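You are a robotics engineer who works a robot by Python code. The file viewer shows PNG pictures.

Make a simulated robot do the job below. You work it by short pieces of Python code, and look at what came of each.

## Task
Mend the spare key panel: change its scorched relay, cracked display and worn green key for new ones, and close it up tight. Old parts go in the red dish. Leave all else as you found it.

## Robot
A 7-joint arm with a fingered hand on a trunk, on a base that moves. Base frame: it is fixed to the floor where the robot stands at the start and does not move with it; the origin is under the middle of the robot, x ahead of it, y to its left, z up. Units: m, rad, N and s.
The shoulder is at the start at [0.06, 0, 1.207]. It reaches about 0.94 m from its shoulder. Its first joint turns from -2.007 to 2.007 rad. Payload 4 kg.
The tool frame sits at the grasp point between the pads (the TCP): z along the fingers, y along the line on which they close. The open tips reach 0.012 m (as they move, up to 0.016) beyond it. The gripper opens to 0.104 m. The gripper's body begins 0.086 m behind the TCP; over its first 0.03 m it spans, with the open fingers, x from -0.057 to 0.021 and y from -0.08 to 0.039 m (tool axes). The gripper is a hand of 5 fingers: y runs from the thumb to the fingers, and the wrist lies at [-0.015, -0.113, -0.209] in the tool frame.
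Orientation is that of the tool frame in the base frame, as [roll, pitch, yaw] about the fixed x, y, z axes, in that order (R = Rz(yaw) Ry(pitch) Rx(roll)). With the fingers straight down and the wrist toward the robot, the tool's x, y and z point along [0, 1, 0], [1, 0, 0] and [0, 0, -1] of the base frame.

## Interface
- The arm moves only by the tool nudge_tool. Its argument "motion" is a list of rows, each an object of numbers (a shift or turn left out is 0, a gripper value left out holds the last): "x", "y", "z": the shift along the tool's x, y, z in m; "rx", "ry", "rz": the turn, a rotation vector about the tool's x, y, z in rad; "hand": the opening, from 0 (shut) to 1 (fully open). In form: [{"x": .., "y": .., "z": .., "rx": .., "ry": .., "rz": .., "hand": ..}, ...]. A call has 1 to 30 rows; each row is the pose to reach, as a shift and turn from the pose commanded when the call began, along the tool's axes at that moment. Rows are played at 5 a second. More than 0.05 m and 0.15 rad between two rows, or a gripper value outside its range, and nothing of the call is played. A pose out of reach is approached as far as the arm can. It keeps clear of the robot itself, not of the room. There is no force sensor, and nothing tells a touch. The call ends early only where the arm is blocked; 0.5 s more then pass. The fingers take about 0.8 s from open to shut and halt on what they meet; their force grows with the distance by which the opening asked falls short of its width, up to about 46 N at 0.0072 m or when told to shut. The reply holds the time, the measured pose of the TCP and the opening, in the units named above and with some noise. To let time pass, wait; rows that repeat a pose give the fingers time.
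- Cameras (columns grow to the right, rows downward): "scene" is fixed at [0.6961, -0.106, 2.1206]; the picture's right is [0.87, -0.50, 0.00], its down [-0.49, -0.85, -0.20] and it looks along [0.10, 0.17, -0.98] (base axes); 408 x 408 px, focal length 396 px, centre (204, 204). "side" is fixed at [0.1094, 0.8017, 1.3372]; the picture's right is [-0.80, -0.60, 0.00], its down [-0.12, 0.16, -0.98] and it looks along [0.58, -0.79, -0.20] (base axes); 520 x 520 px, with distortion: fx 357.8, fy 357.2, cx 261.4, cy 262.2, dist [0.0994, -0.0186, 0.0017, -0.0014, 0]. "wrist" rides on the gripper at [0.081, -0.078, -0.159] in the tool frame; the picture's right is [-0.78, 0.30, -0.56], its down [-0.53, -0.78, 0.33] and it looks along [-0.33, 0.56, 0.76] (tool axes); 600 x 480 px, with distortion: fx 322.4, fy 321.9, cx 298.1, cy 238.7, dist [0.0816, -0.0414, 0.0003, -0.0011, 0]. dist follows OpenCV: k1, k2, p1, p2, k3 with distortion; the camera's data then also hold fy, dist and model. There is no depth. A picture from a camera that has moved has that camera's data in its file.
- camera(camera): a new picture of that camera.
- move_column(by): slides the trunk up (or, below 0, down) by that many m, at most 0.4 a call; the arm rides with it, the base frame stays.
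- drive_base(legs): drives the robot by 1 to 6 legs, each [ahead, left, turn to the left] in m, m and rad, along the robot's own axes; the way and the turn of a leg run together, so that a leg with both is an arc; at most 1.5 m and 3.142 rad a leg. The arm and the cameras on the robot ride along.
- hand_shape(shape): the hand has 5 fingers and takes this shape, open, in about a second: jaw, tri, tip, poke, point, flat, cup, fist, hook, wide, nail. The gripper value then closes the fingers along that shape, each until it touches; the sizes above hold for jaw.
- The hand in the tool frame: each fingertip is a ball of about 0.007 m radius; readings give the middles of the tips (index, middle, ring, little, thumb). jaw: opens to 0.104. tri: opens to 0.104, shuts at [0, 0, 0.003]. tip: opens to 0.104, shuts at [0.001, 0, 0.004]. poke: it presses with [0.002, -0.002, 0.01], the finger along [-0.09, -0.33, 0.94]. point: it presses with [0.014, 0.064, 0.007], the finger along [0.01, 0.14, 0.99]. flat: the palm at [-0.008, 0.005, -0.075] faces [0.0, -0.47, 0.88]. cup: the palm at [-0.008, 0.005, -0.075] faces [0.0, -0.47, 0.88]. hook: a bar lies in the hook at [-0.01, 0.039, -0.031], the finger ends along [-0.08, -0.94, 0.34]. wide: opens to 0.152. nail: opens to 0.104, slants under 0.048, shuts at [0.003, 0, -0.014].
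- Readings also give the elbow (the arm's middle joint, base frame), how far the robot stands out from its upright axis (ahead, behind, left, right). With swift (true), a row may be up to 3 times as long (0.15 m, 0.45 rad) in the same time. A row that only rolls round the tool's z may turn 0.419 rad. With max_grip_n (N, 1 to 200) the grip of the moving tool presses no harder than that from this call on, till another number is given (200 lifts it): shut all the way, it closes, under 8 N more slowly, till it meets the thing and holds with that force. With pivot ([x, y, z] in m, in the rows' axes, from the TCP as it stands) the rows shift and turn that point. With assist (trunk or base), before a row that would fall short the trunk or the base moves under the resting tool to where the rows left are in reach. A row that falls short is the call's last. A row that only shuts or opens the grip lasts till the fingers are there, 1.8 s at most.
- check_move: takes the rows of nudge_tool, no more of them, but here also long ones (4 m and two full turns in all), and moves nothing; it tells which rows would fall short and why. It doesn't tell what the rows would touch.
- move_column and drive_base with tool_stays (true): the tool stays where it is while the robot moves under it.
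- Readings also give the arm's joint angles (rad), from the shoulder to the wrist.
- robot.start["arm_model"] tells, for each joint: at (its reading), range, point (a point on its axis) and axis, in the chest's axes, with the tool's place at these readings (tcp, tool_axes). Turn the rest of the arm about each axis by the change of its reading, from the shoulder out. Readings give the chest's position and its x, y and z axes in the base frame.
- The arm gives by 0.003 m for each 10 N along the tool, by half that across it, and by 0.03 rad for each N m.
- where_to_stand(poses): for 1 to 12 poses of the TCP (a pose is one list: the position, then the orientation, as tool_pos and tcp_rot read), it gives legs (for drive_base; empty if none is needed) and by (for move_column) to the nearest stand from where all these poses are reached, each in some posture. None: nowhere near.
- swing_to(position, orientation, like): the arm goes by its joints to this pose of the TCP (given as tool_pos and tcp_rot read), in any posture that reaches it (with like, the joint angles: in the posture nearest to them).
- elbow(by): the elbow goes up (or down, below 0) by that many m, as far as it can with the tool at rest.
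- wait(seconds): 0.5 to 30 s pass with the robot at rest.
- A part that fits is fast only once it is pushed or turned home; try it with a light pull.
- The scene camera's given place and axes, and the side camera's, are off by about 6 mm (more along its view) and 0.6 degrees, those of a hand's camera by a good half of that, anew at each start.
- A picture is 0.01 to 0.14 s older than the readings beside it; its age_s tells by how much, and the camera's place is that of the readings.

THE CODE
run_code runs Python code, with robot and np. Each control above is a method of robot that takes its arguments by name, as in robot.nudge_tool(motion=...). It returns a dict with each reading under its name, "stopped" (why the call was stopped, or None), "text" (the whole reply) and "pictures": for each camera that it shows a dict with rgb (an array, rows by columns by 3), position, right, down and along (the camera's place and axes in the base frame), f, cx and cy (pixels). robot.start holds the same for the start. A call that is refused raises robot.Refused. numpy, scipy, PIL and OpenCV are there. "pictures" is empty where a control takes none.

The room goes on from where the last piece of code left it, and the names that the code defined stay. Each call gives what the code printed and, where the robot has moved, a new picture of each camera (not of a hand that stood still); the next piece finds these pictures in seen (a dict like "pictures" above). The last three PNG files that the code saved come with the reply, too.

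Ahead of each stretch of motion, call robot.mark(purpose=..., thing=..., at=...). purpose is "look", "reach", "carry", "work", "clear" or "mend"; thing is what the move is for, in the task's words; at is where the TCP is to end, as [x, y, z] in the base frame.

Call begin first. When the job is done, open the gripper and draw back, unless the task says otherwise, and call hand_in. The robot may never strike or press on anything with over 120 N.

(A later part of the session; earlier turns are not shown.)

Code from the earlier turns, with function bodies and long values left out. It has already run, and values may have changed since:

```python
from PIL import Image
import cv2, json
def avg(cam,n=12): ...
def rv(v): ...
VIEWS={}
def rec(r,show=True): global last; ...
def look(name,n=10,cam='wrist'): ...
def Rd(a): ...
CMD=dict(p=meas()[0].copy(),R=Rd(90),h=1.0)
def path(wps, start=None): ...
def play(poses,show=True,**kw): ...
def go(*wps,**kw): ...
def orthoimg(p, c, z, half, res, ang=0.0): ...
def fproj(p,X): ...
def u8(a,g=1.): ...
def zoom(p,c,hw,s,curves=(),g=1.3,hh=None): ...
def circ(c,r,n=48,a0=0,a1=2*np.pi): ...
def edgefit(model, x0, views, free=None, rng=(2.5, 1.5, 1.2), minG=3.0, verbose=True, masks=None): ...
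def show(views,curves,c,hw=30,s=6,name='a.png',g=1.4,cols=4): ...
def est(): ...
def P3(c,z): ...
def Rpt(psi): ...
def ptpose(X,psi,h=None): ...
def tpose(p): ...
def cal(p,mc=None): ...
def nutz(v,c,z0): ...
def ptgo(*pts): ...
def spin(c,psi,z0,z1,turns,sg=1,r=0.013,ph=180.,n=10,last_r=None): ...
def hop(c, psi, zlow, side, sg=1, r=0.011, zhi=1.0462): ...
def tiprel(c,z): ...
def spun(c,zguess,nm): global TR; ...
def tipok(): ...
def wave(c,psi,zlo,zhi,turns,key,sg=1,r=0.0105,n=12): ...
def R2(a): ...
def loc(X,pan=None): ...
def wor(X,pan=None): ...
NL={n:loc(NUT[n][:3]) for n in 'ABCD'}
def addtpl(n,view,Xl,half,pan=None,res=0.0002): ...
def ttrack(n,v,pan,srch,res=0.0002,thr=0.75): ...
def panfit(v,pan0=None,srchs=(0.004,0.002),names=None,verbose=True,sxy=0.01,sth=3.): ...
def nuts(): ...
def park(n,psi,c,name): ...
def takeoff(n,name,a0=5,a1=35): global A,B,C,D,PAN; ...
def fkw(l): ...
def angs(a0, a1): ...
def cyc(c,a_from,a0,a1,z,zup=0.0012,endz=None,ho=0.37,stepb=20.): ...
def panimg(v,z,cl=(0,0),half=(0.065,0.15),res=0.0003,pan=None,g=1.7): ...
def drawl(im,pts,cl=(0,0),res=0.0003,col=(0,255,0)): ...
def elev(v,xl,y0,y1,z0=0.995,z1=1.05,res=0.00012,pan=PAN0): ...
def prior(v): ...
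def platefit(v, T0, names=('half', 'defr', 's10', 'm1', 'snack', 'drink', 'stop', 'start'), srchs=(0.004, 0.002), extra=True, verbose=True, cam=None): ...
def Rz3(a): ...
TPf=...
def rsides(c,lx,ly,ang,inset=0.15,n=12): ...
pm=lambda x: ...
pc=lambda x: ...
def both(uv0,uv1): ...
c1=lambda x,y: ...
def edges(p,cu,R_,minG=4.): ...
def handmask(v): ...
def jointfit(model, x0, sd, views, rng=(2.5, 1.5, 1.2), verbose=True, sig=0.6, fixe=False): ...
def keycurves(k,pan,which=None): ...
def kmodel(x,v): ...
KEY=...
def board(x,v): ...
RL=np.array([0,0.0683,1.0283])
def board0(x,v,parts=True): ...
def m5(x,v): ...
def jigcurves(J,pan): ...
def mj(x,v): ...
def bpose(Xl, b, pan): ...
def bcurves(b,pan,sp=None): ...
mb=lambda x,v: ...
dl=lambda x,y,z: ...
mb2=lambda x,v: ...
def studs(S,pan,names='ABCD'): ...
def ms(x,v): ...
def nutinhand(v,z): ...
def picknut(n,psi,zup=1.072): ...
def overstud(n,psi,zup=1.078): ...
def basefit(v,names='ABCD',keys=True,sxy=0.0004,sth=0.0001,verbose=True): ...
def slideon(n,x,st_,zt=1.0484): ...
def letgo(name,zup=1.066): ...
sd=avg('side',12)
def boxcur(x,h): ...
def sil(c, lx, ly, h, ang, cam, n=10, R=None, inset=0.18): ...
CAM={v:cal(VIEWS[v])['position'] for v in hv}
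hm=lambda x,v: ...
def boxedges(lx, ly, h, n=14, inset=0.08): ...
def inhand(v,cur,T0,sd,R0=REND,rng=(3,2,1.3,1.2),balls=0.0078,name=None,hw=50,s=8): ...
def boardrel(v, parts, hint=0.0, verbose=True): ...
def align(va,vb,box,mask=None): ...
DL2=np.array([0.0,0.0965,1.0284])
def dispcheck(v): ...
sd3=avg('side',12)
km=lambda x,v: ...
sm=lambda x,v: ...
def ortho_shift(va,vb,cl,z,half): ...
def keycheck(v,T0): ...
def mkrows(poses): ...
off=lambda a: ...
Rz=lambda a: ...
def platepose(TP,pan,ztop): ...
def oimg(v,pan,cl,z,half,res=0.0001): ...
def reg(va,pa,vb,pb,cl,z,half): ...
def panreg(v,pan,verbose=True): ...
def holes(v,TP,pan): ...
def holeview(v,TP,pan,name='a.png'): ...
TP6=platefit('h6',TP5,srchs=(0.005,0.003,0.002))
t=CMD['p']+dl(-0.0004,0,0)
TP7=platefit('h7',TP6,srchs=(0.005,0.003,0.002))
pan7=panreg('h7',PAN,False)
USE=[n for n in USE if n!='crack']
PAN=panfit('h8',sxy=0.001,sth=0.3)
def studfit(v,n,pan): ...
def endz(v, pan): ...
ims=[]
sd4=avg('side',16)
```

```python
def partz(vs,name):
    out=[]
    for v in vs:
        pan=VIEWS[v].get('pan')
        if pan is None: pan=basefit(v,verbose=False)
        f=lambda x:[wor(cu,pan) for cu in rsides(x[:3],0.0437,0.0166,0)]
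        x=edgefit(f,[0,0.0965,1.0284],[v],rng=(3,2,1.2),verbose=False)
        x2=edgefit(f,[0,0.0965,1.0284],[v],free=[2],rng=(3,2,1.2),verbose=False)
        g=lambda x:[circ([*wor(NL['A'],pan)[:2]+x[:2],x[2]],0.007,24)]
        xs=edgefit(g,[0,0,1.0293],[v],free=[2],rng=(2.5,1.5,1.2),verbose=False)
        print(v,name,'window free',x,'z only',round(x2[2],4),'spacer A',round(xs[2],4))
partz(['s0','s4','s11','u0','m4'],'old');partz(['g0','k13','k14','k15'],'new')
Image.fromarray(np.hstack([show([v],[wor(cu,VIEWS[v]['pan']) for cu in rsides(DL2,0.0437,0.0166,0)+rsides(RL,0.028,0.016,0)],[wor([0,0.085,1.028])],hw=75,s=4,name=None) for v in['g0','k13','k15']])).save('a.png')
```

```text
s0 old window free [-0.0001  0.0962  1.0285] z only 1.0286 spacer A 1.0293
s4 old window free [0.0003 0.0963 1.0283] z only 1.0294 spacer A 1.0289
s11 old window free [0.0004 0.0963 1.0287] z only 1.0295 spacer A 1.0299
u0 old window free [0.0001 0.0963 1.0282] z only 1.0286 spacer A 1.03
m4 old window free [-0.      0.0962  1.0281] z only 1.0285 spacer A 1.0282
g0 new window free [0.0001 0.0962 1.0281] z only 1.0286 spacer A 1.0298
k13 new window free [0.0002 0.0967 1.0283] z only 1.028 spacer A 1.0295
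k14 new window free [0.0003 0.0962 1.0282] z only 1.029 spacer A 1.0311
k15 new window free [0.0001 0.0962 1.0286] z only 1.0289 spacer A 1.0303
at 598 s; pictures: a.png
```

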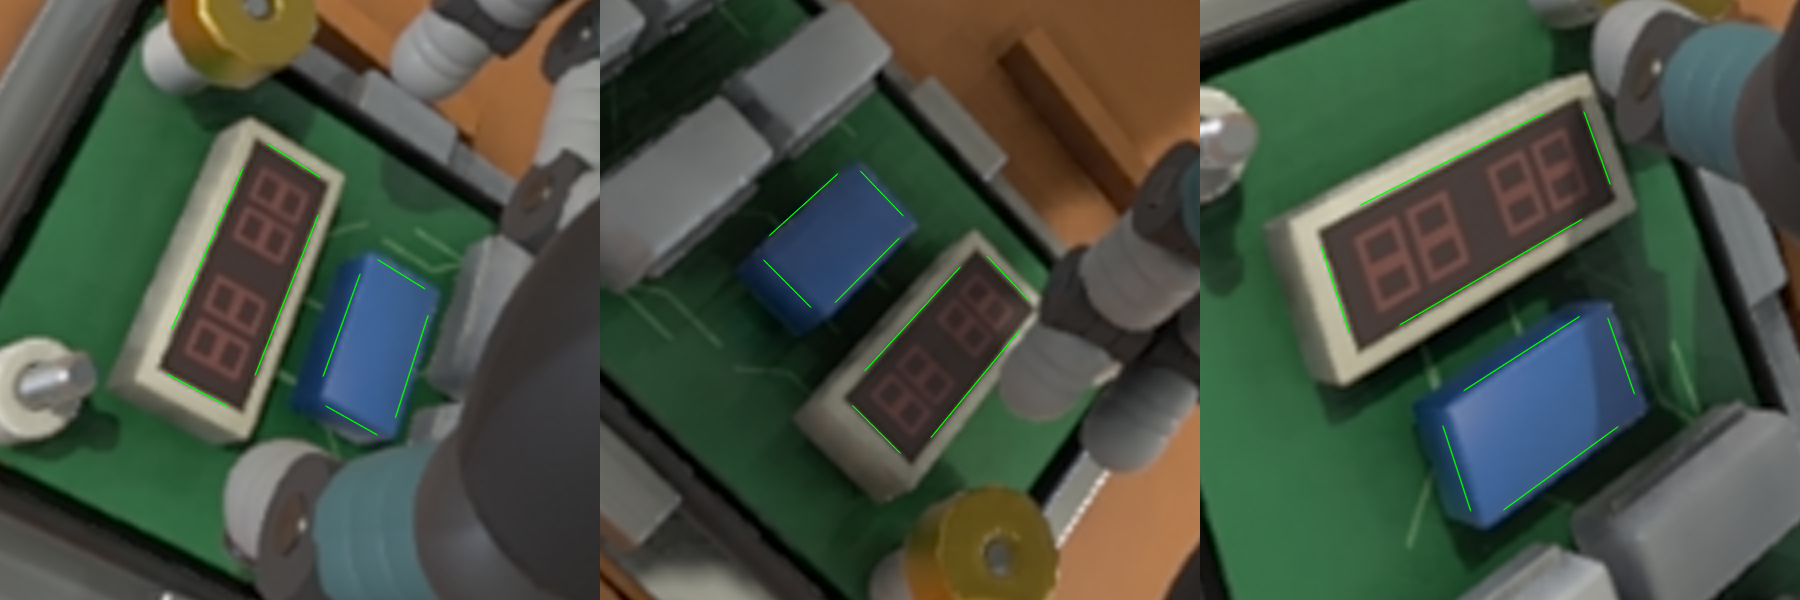

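```python
def plate6(v,verbose=True):
    p=cal(VIEWS[v]);T=platefit(v,(Rz(PAN[2]),np.r_[PAN[:2],1.0327]),cam=p,verbose=False)
    ed=[np.c_[np.linspace(-0.03,0.043,24),np.full(24,0.1335),np.zeros(24)],np.c_[np.full(30,0.0455),np.linspace(0.01,0.13,30),np.zeros(30)],np.c_[np.linspace(-0.044,-0.012,12),np.full(12,-0.1335),np.zeros(12)],
        np.c_[np.full(30,-0.0455),np.linspace(0.01,0.10,30),np.zeros(30)],np.c_[np.full(14,-0.0455),np.linspace(-0.13,-0.07,14),np.zeros(14)]]
    f=lambda x:[cu@(rv(x[3:])@T[0]).T+T[1]+x[:3] for cu in ed]
    x=edgefit(f,np.zeros(6),[v],rng=(2,1.5,1.2),verbose=False);R=rv(x[3:])@T[0];t_=T[1]+x[:3]
    out={}
    for n in 'ABC':
        h=R@np.r_[NL[n][:2],0]+t_
        g=lambda y:[circ(y[:3],0.0021,16)];s_=edgefit(g,[*h[:2],1.0472],[v],free=[0,1],rng=(3,2,1.2),verbose=False)
        out[n]=(round(h[2],4),np.round((s_[:2]-h[:2])*1e3,1).tolist())
    print(v,out,'labels only',[round((T[0]@np.r_[NL[n][:2],0]+T[1])[2],4) for n in 'ABCD']);return f(x)
for v in['f0','f1','f2','h7','h8']:cu=plate6(v)
# length of the studs' free part, seen from the side
Image.fromarray(np.vstack([zoom(s_,(247,297),22,28,g=2.2,hh=12) for s_ in [sd4,robot.start['pictures']['side']]])).save('b.png')
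```

```text
f0 {'A': (np.float64(1.0341), [0.9, 0.2]), 'B': (np.float64(1.0352), [0.9, 0.3]), 'C': (np.float64(1.0325), [1.3, 0.8])} labels only [np.float64(1.0333), np.float64(1.0332), np.float64(1.032), np.float64(1.0319)]
f1 {'A': (np.float64(1.0346), [1.1, 0.4]), 'B': (np.float64(1.0354), [1.2, 0.4]), 'C': (np.float64(1.0323), [1.1, 1.2])} labels only [np.float64(1.0334), np.float64(1.0332), np.float64(1.0324), np.float64(1.0322)]
f2 {'A': (np.float64(1.0342), [0.7, 0.4]), 'B': (np.float64(1.0352), [-1.8, -0.7]), 'C': (np.float64(1.0326), [1.5, 0.8])} labels only [np.float64(1.0337), np.float64(1.0334), np.float64(1.0327), np.float64(1.0324)]
h7 {'A': (np.float64(1.0357), [1.1, 0.1]), 'B': (np.float64(1.0365), [1.0, 0.2]), 'C': (np.float64(1.0322), [1.3, 1.3])} labels only [np.float64(1.0347), np.float64(1.0344), np.float64(1.0323), np.float64(1.032)]
h8 {'A': (np.float64(1.0355), [0.8, 0.1]), 'B': (np.float64(1.0365), [0.6, 0.3]), 'C': (np.float64(1.0314), [0.9, 1.9])} labels only [np.float64(1.0343), np.float64(1.0343), np.float64(1.0308), np.float64(1.0308)]
at 598 s; pictures: b.png
```

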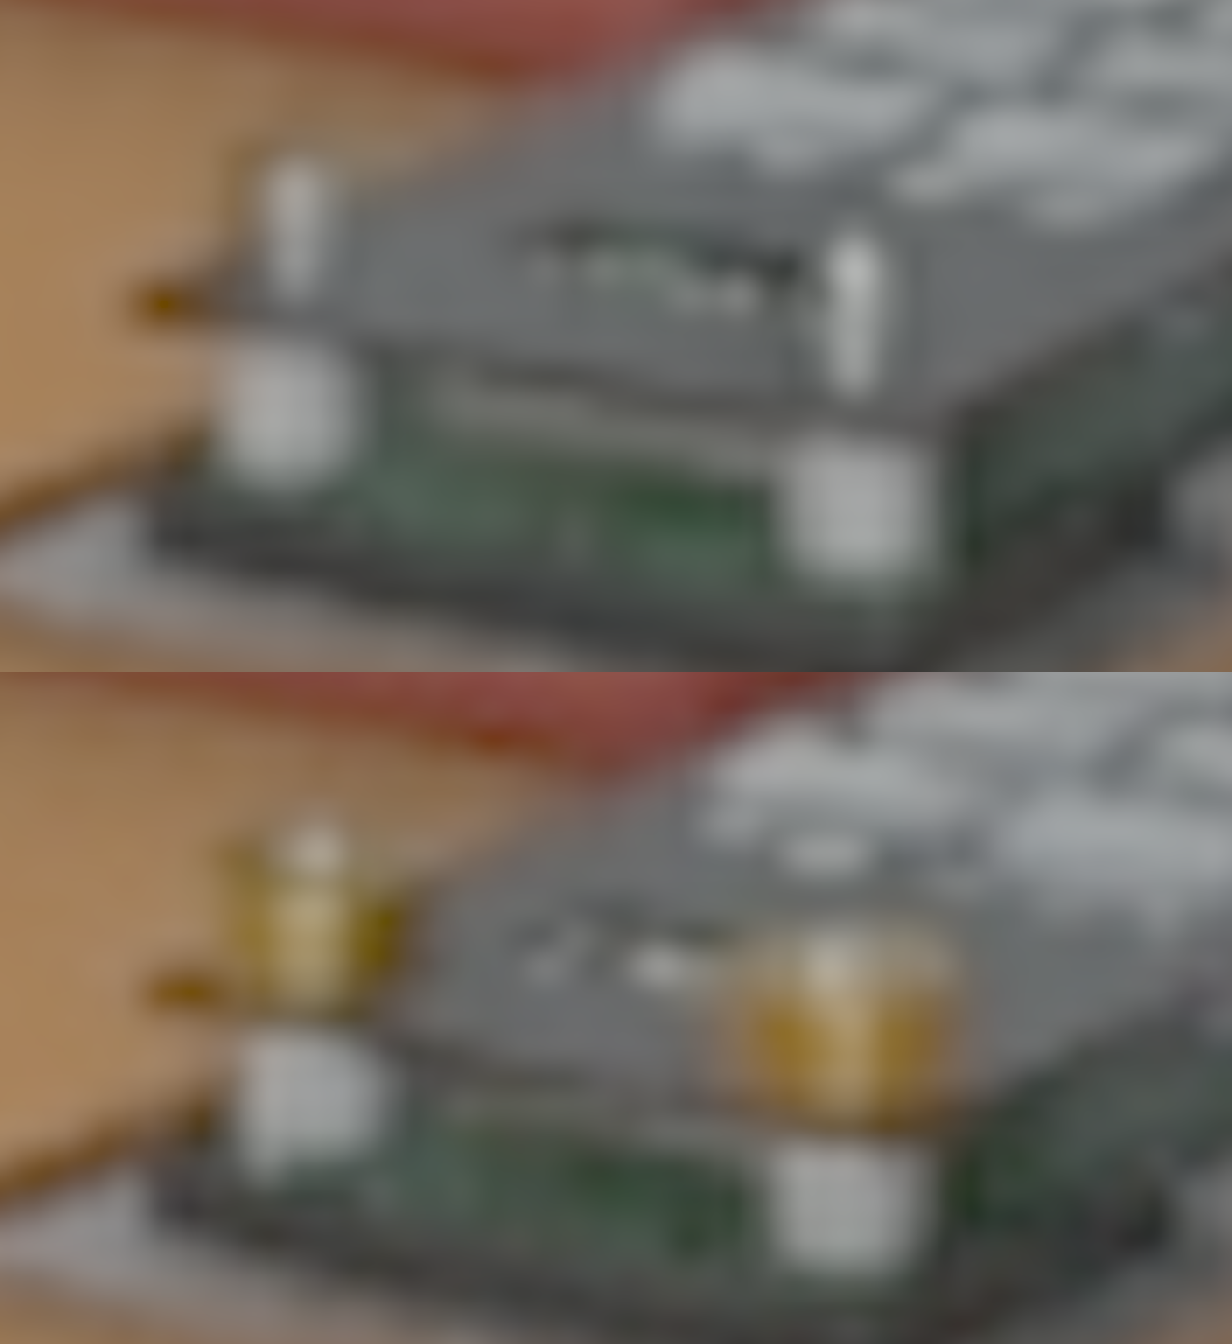

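```python
c=wor([0,0.118,0]);robot.mark(purpose='work',thing='face plate',at=[c[0],c[1],1.04])
go((P3(c[:2]-np.array([0,0.012]),1.066),97,0.03,0.03),(P3(c,1.052),97,0.0,0.012),(P3(c,1.0385),97,0.0,0.0027),(None,None,None),max_grip_n=8)
look('h9',10);prior('h9');print('dz',est()-CMD['p'],last['fingertips'])
go((P3(c,1.05),None,0.0,0.006),(P3(c+[0.004,0.012,0],1.066),None,0.3,0.02))
look('h10',12);prior('h10')
Image.fromarray(np.hstack([u8(VIEWS[v]['f32'],1.5) for v in['h9','h10']])).save('a.png')
sd5=avg('side',16);Image.fromarray(np.vstack([zoom(s_,(247,297),22,28,g=2.2,hh=12) for s_ in [sd4,sd5]])).save('b.png')
```

```text
t 600.8 cmd [0.724  0.0379 1.0385] 97.0 | err mm [-1.  -0.7  5.9] mrad [ 2.6 -2.4 -0.7] | read-meas [-0.4  2.4  0.1] gap 0.0 q [0.257, 0.148, -0.026, 2.065, 0.668, 0.4, -0.955] stop None
dz [-0.001  -0.0002  0.0062] [[0.0093, 0.0034, 0.0042], [-0.0091, 0.0036, 0.0037], [-0.0256, -0.0069, -0.0564], [-0.0361, -0.008, -0.0627], [0.0012, -0.0087, 0.0029]]
t 602.4 cmd [0.728  0.0499 1.066 ] 97.0 | err mm [-1.  -0.5 -0.1] mrad [2.8 0.6 1.4] | read-meas [1.3 1.1 0.6] gap 0.0299 q [0.197, 0.11, -0.045, 2.03, 0.536, 0.447, -0.785] stop None
at 602 s; pictures: scene, wrist, side, a.png, b.png
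```

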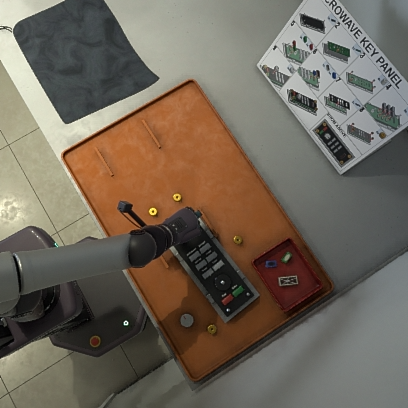

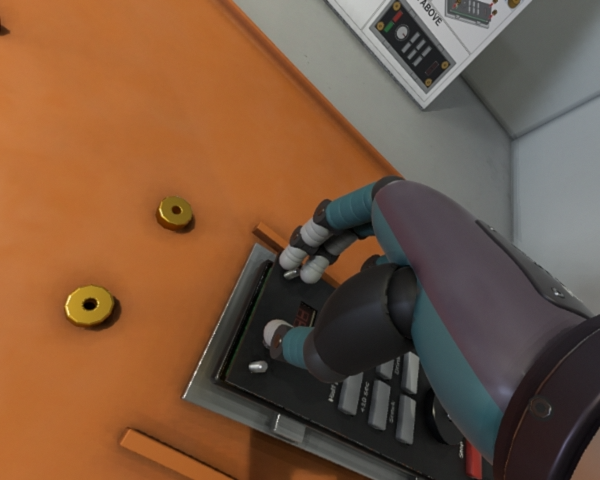

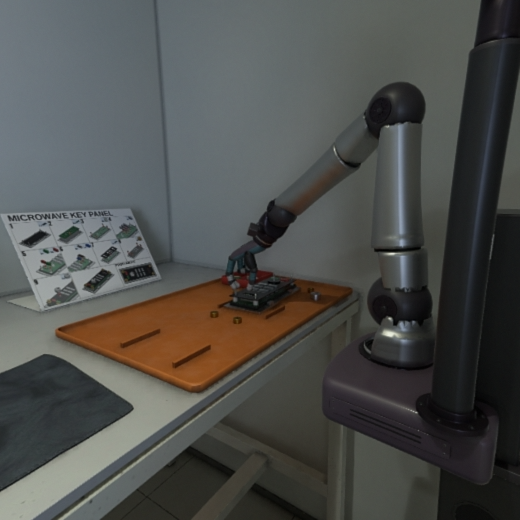

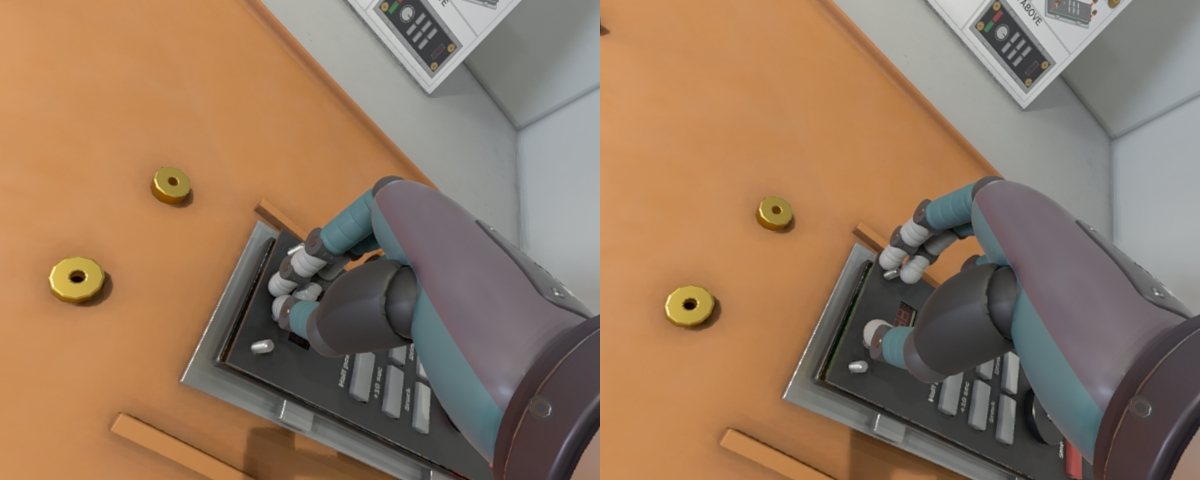

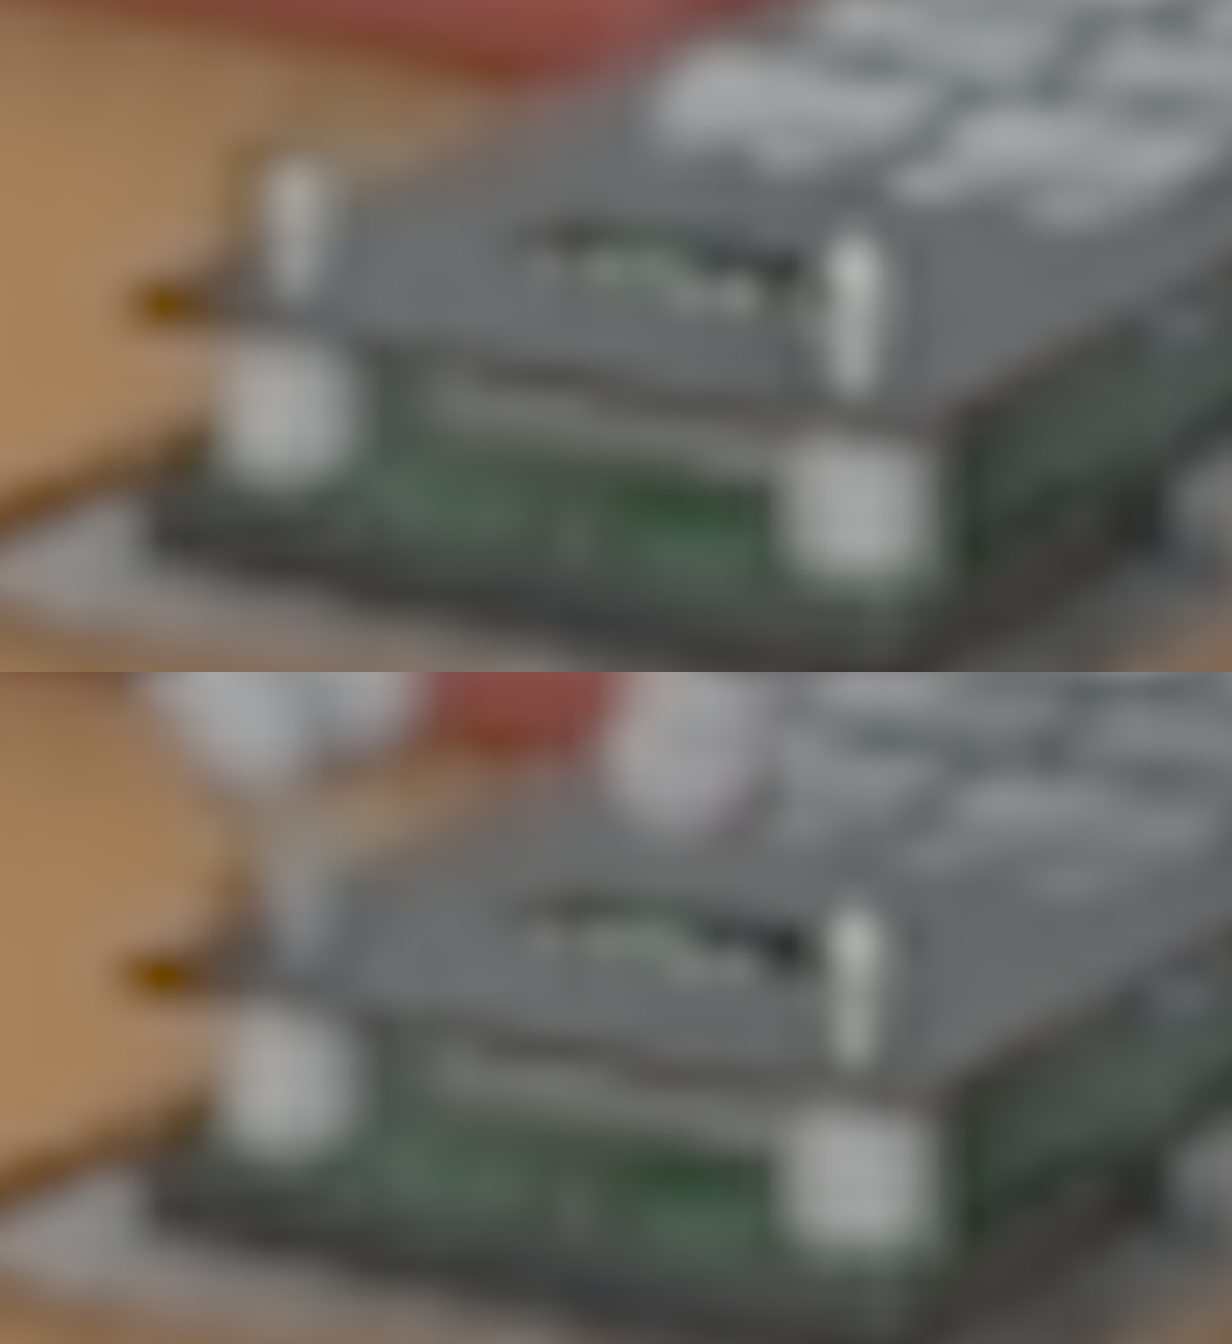

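```python
def keyz(v,pan):
    out=[]
    for y_ in(KEY[1],KEY[1]-KEY[2],KEY[1]-2*KEY[2],KEY[6]):
        for sx in(-1,1):
            f=lambda x:[wor(cu,pan) for cu in rsides([sx*KEY[0],y_,x[0]],KEY[4],KEY[5],0)[2:4]]
            try:out.append(round(edgefit(f,[1.037],[v],rng=(3,2,1.2),verbose=False)[0],4))
            except Exception as ex:out.append(None)
    return [float(a) if a else a for a in out]
for v in['f0','f1','h7','h8']:
    pan=basefit(v,names='AB',keys=False,sxy=0.001,sth=0.0003,verbose=False);print(v,pan,keyz(v,pan))
    f=lambda x:[wor(cu,pan) for cu in rsides(x[:3],0.0437,0.0166,0)]
ims=[np.hstack([zoom(cal(VIEWS[v]),fproj(cal(VIEWS[v]),wor([0,0.0965,1.03],VIEWS[v]['pan']))[0],60,5,g=2.2),zoom(cal(VIEWS[v]),fproj(cal(VIEWS[v]),wor([0,0.02,1.035],VIEWS[v]['pan']))[0],100,3,g=2.0)]) for v in['f2','h7']]
Image.fromarray(np.vstack(ims)).save('a.png')
```

```text
f0 [ 0.7381 -0.0789  7.1587] [1.0366, 1.0365, 1.0364, 1.0364, 1.0364, 1.0364, 1.0363, 1.037]
f1 [ 0.7388 -0.0788  7.1939] [1.0372, 1.037, 1.0371, 1.037, 1.0371, 1.037, 1.0372, 1.037]
h7 [ 0.7384 -0.0791  7.1213] [1.0376, 1.0372, 1.0374, 1.0369, 1.0372, 1.0366, 1.0361, 1.0363]
h8 [ 0.7392 -0.0796  7.1922] [1.0374, 1.0369, 1.0362, 1.0366, 1.0361, 1.0363, 1.0358, 1.037]
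at 602 s; pictures: a.png
```

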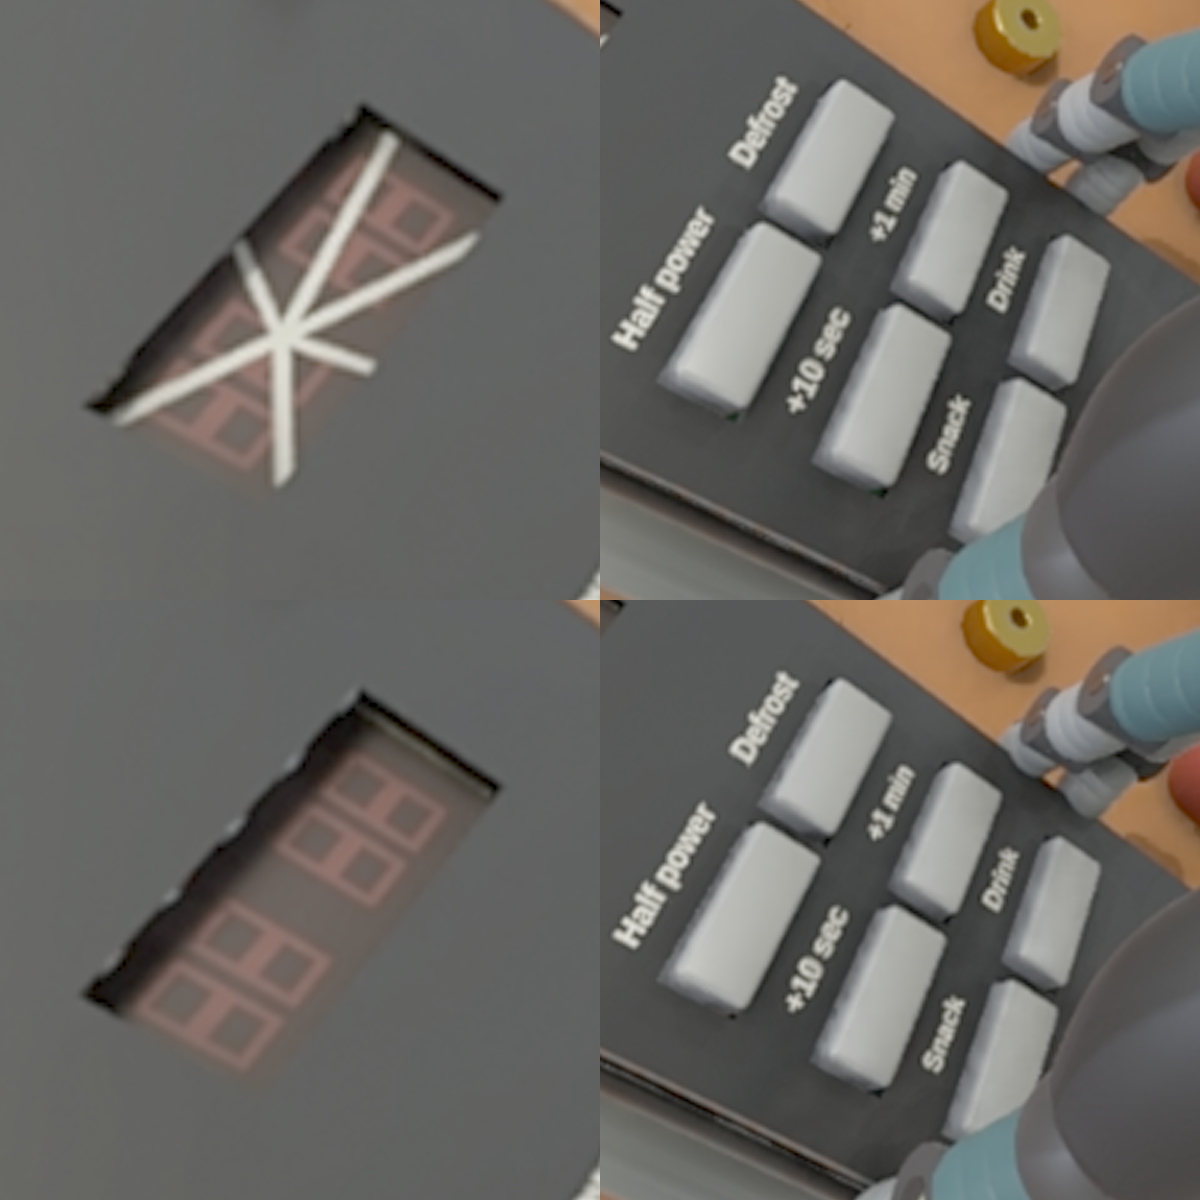

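```python
ims=[]
for v in['f6','h0','h2']:
    if 'e' not in VIEWS[v]:prior(v)
    pan=basefit(v,sxy=0.003,sth=0.0005,verbose=False)
    cur_=[circ([*wor(NL[n],pan)[:2],z],0.007,24) for n in 'AB' for z in(1.0175,1.0293)]
    ims.append(np.vstack([show([v],cu_,[wor([0,0.105,1.028],pan)],hw=45,s=7,name=None,g=2.0) for cu_ in([],cur_)]))
Image.fromarray(np.hstack(ims)).save('a.png')
Image.fromarray(np.vstack([zoom(s_,(247,297),22,22,g=2.2,hh=12) for s_ in [sd,sd3]])).save('b.png')
```

```text
at 602 s; pictures: a.png, b.png
```

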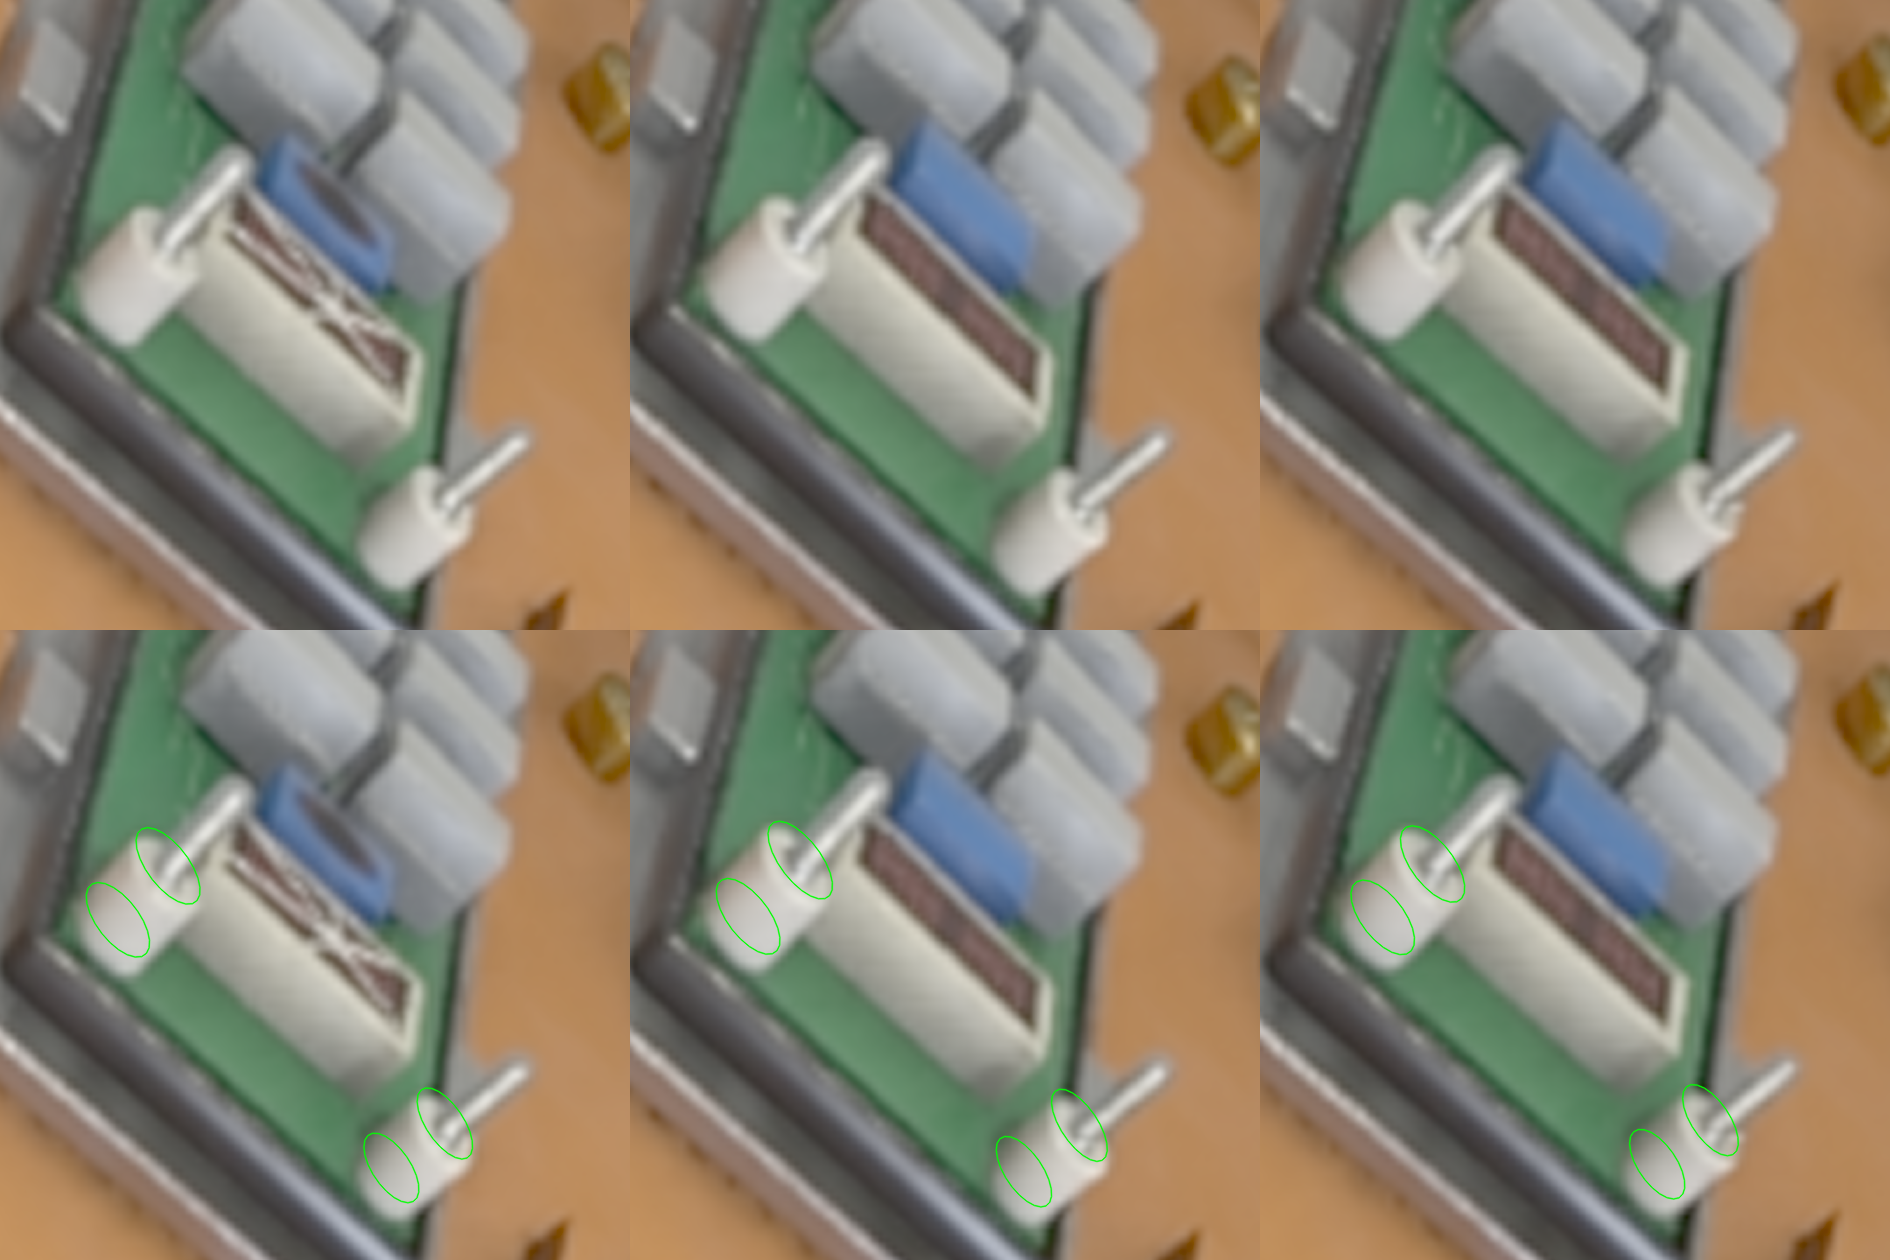

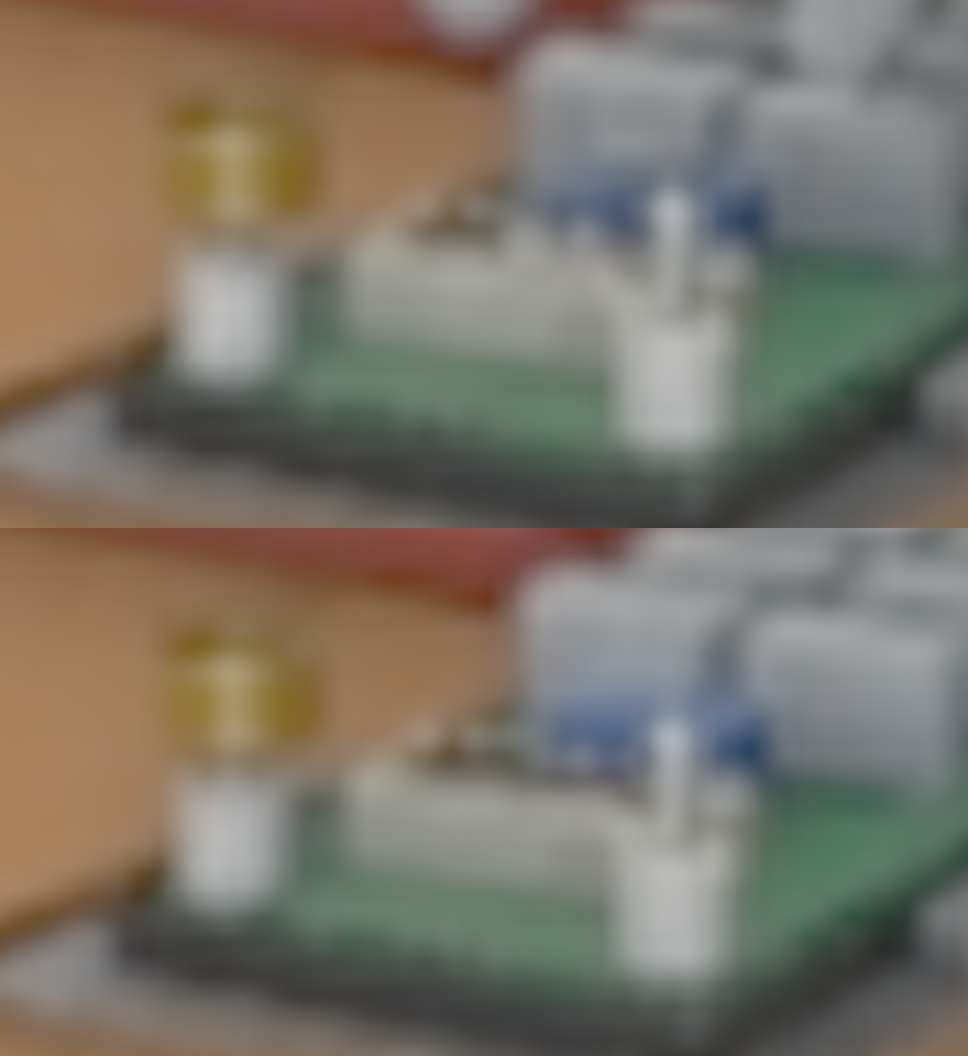

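```python
def relfit(vs,topall=False):
    for v in vs:
        if 'pan' not in VIEWS[v]:
            if 'e' not in VIEWS[v]:prior(v)
            basefit(v,sxy=0.001,sth=0.0003,verbose=False)
        CAM[v]=cal(VIEWS[v])['position']
    def m(x,v):
        pan=VIEWS[v]['pan'];c=wor(x[:3],pan);S=sil(c,0.028,0.016,0.011,np.radians(pan[2]),CAM[v],n=14,inset=0.12)
        return [cu for cu in S if cu[:,2].min()>c[2]-0.001]
    x=jointfit(m,[0,0.0683,1.029],[0.001,0.001,0.003],vs,fixe=True,rng=(3,2,1.3));return x,m
old=['s0','m4','f6','r0','n3B','n1B'];new=['g0','k13','k14','k15','h0','h2']
xo,mo=relfit(old);xn,mn=relfit(new)
Image.fromarray(np.vstack([np.hstack([show([v],m_([0,0.0683,1.0283],v),[wor([0,0.0683,1.025],VIEWS[v]['pan'])],hw=32,s=5,name=None,g=2) for v in vs]) for vs,m_ in((old,mo),(new,mn))])).save('a.png')
```

```text
Traceback (most recent call last):
  File "code161", line 13, in <module>
    xo,mo=relfit(old);xn,mn=relfit(new)
          ~~~~~~^^^^^
  File "code161", line 11, in relfit
    x=jointfit(m,[0,0.0683,1.029],[0.001,0.001,0.003],vs,fixe=True,rng=(3,2,1.3));return x,m
  File "code74", line 39, in jointfit
    s=least_squares(res,y0,max_nfev=20);x[fr]=x0[fr]+s.x[:nf]*sd[fr]
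  File "code74", line 35, in res
    d=((fproj(cam(v,e),np.concatenate(model(xx,v))[ok])-t)*nr).sum(1)
                       ~~~~~~~~~~~~~~~~~~~~~~~~~~~^^^^
IndexError: boolean index did not match indexed array along axis 0; size of axis is 42 but size of corresponding boolean axis is 28
at 602 s; pictures: none, as the robot has not moved
```

```python
def relfit(vs):
    S0={}
    for v in vs:
        if 'pan' not in VIEWS[v]:
            if 'e' not in VIEWS[v]:prior(v)
            basefit(v,sxy=0.001,sth=0.0003,verbose=False)
        CAM[v]=cal(VIEWS[v])['position'];pan=VIEWS[v]['pan'];c=wor([0,0.0683,1.029],pan)
        S0[v]=[cu-c for cu in sil(c,0.028,0.016,0.011,np.radians(pan[2]),CAM[v],n=14,inset=0.12) if cu[:,2].min()>c[2]-0.001]
    m=lambda x,v:[cu+wor(x[:3],VIEWS[v]['pan']) for cu in S0[v]]
    x=jointfit(m,[0,0.0683,1.029],[0.001,0.001,0.003],vs,fixe=True,rng=(3,2,1.3))
    for v in vs:
        y=edgefit(lambda y:m([0,0.0683,y[0]],v),[1.029],[v],rng=(3,2,1.3),verbose=False);print('   ',v,round(y[0],4))
    return x,m
xo,mo=relfit(old);xn,mn=relfit(new)
Image.fromarray(np.vstack([np.hstack([show([v],m_([0,0.0683,1.0283],v),[wor([0,0.0683,1.025],VIEWS[v]['pan'])],hw=32,s=5,name=None,g=2) for v in vs]) for vs,m_ in((old,mo),(new,mn))])).save('a.png')
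```

```text
joint [   0.31   68.45 1029.65] n [26, 21, 21, 40, 25, 24] med 0.18
    s0 1.0301
    m4 1.0299
    f6 1.0282
    r0 1.0282
    n3B 1.0291
    n1B 1.0298
joint [   0.14   68.49 1030.43] n [28, 42, 28, 28, 28, 28] med 0.17
    g0 1.0303
    k13 1.0303
    k14 1.0305
    k15 1.0306
    h0 1.0301
    h2 1.03
at 602 s; pictures: a.png
```

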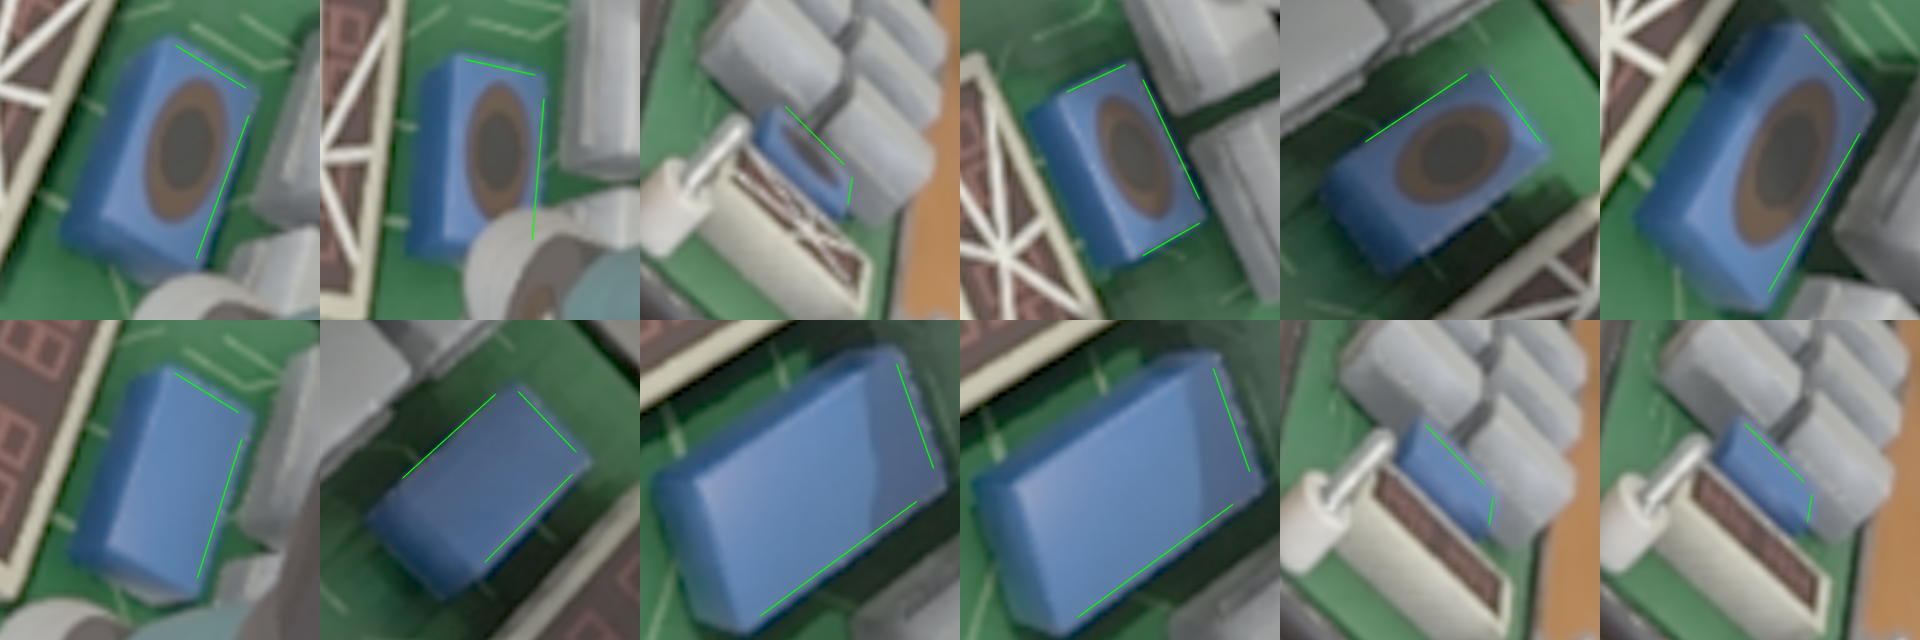

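```python
ims=[]
for v in['h9','h10']:
    pan=basefit(v,names='A',keys=False,sxy=0.001,sth=0.0002);
    f=lambda x:[wor(np.c_[np.linspace(-0.043,0.03,30),np.full(30,0.1335+x[1]),np.full(30,x[0])],pan)]
    g=lambda x:[wor(np.c_[np.full(30,-0.0455),np.linspace(0.0,0.13,30),np.full(30,x[0])],pan)]
    print(v,'end edge z',edgefit(f,[1.033,0],[v],free=[0],rng=(2,1.2),verbose=False),'labels',end=' ')
    try:
        T=platefit(v,(Rz(pan[2]),np.r_[pan[:2],1.0333]),names=('half','s10','snack'),cam=cal(VIEWS[v]))
    except Exception as ex:print(ex)
    ims.append(orthoimg(cal(VIEWS[v]),wor([-0.033,0.125,0],pan)[:2],1.0327,0.03,0.00008,np.radians(pan[2])))
im=u8(np.hstack(ims),2.2).copy()
for k in(0,751):
    cv2.line(im,(k,375-106),(k+750,375-106),(0,255,0),1);cv2.line(im,(k+375-156,0),(k+375-156,750),(0,255,0),1);cv2.circle(im,(k+376,375+54),47,(0,255,0),1)
Image.fromarray(im).save('a.png')
```

```text
joint [737.87 -78.22   7.27] n [64] med 0.2
h9 end edge z [1.031 0.   ] labels h9 ['half', 's10', 'snack'] rms 0.08 t [ 739.4  -81.4 1031.9] rot [-2.24 -0.3   0.28]
joint [738.32 -78.82   7.24] n [65] med 0.17
h10 end edge z [1.0327 0.    ] labels h10 ['s10', 'snack'] rms 0.0 t [ 738.3  -78.9 1033.4] rot [ 0.03  0.   -0.1 ]
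at 602 s; pictures: a.png
```

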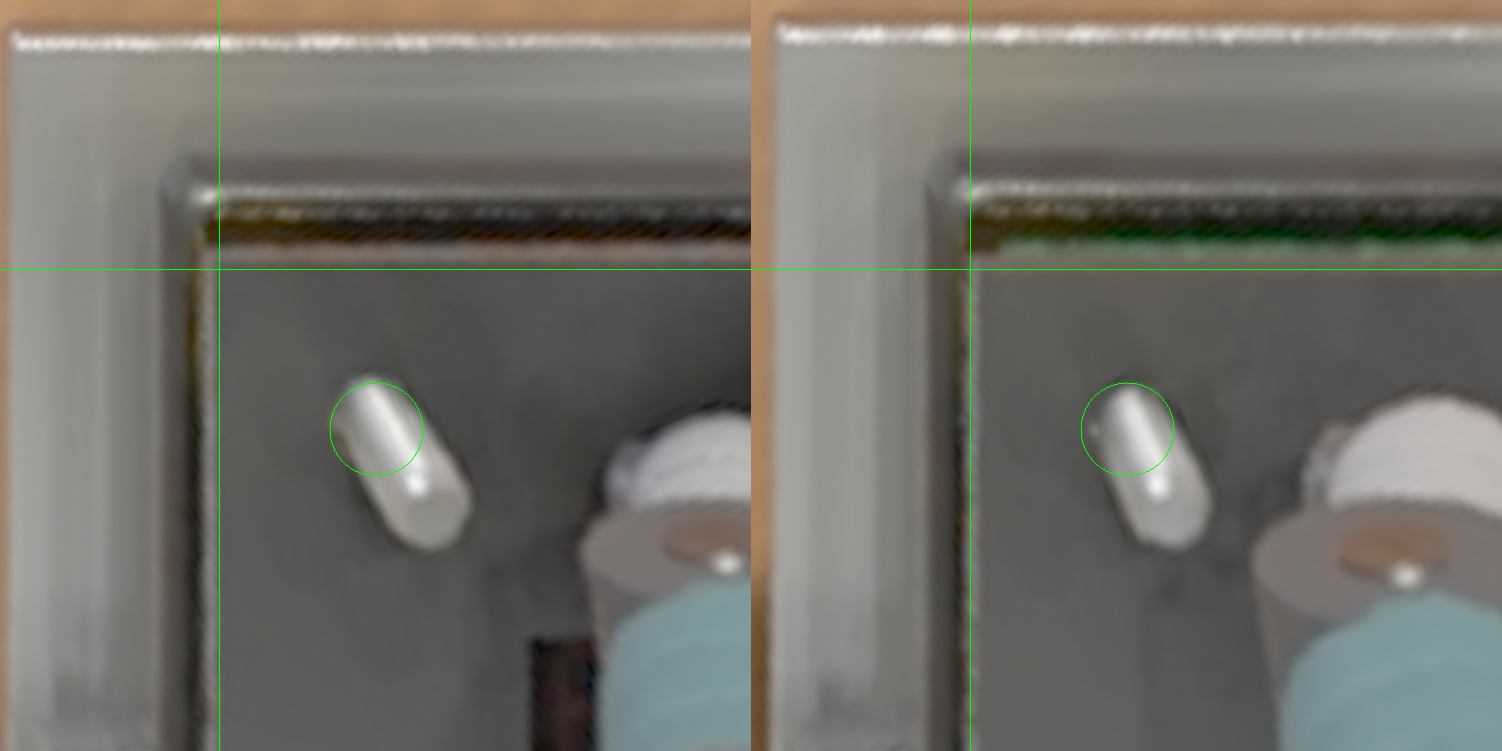

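```python
PAN=np.array([0.7385,-0.0788,7.25]);t=np.r_[wor([0.001,-0.005,0])[:2],1.0338];ps=90+PAN[2]
robot.mark(purpose='mend',thing='face plate',at=t.tolist())
go((P3(t[:2]+np.array([0,0.015]),1.066),ps,1.0,0.03),(P3(t,1.05),ps,1.0,0.014))
look('i0',10);prior('i0');pan=panfit('i0',sxy=0.001,sth=0.3);e=tpose(VIEWS['i0'])[0]-CMD['p'];print(e);plate6('i0')
t=np.r_[wor([0.001,-0.005,0],(pan+PAN)/2)[:2]-0.5*e[:2],1.0338]
go((t+[0,0,0.005],ps,1.0,0.011),(t,ps,1.0,0.005),(None,None,0.0),max_grip_n=16)
look('i1',8);prior('i1');TP=platefit('i1',TPf);assert last['finger_gap']>0.08
go((t+[0,0,0.02],None,None,0.0025),(t+[0,0,0.034],None,None,0.007))
look('i2',8);prior('i2');TP=platefit('i2',TP,srchs=(0.005,0.003,0.002));holes('i2',TP,PAN);
```

```text
t 604.2 cmd [ 0.7401 -0.0836  1.05  ] 97.2 | err mm [ 0.6 -0.5 -0.3] mrad [ 3.3  2.3 -1.6] | read-meas [-0.4  1.5 -0.6] gap 0.0976 q [0.49, 0.302, -0.087, 1.848, 0.782, 0.618, -1.257] stop None
i0 panel [739.4 -78.7] 7.35 ['half', 'defr', 's10', 'm1', 'snack', 'drink'] rms 0.14
[ 0.0004 -0.0005 -0.0006]
i0 {'A': (np.float64(1.0356), [1.0, 0.1]), 'B': (np.float64(1.0365), [0.9, 0.1]), 'C': (np.float64(1.0318), [0.8, 1.6])} labels only [np.float64(1.0348), np.float64(1.0347), np.float64(1.0311), np.float64(1.031)]
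t 608.3 cmd [ 0.7404 -0.0834  1.0338] 97.2 | err mm [-1.7  0.1  0.7] mrad [ 2.3  2.8 -1.3] | read-meas [-0.4  0.3 -0.7] gap 0.0893 q [0.506, 0.326, -0.07, 1.866, 0.822, 0.585, -1.307] stop None
i1 ['half', 'defr', 's10', 'm1', 'snack', 'drink', 'stop'] rms 0.17 t [5.5 0.1 1. ] rot [ 0.35 -0.38 -0.14]
t 610.8 cmd [ 0.7404 -0.0834  1.0678] 97.2 | err mm [ 0.   0.8 -0.9] mrad [1.5 0.5 0.4] | read-meas [-0.4  2.   1.5] gap 0.09 q [0.478, 0.274, -0.099, 1.826, 0.737, 0.654, -1.201] stop None
i2 ['half', 'defr', 's10', 'm1', 'snack', 'drink', 'stop'] rms 0.12 t [6.1 0.2 3.6] rot [  0.45 -11.29  -0.2 ]
{'A': ([0.95, 0.19], np.float64(1.0424)), 'B': ([0.94, 0.45], np.float64(1.0413)), 'C': ([2.6, 4.4], np.float64(1.0872)), 'D': ([2.59, 4.66], np.float64(1.0862))}
at 611 s; pictures: scene, wrist, side
```

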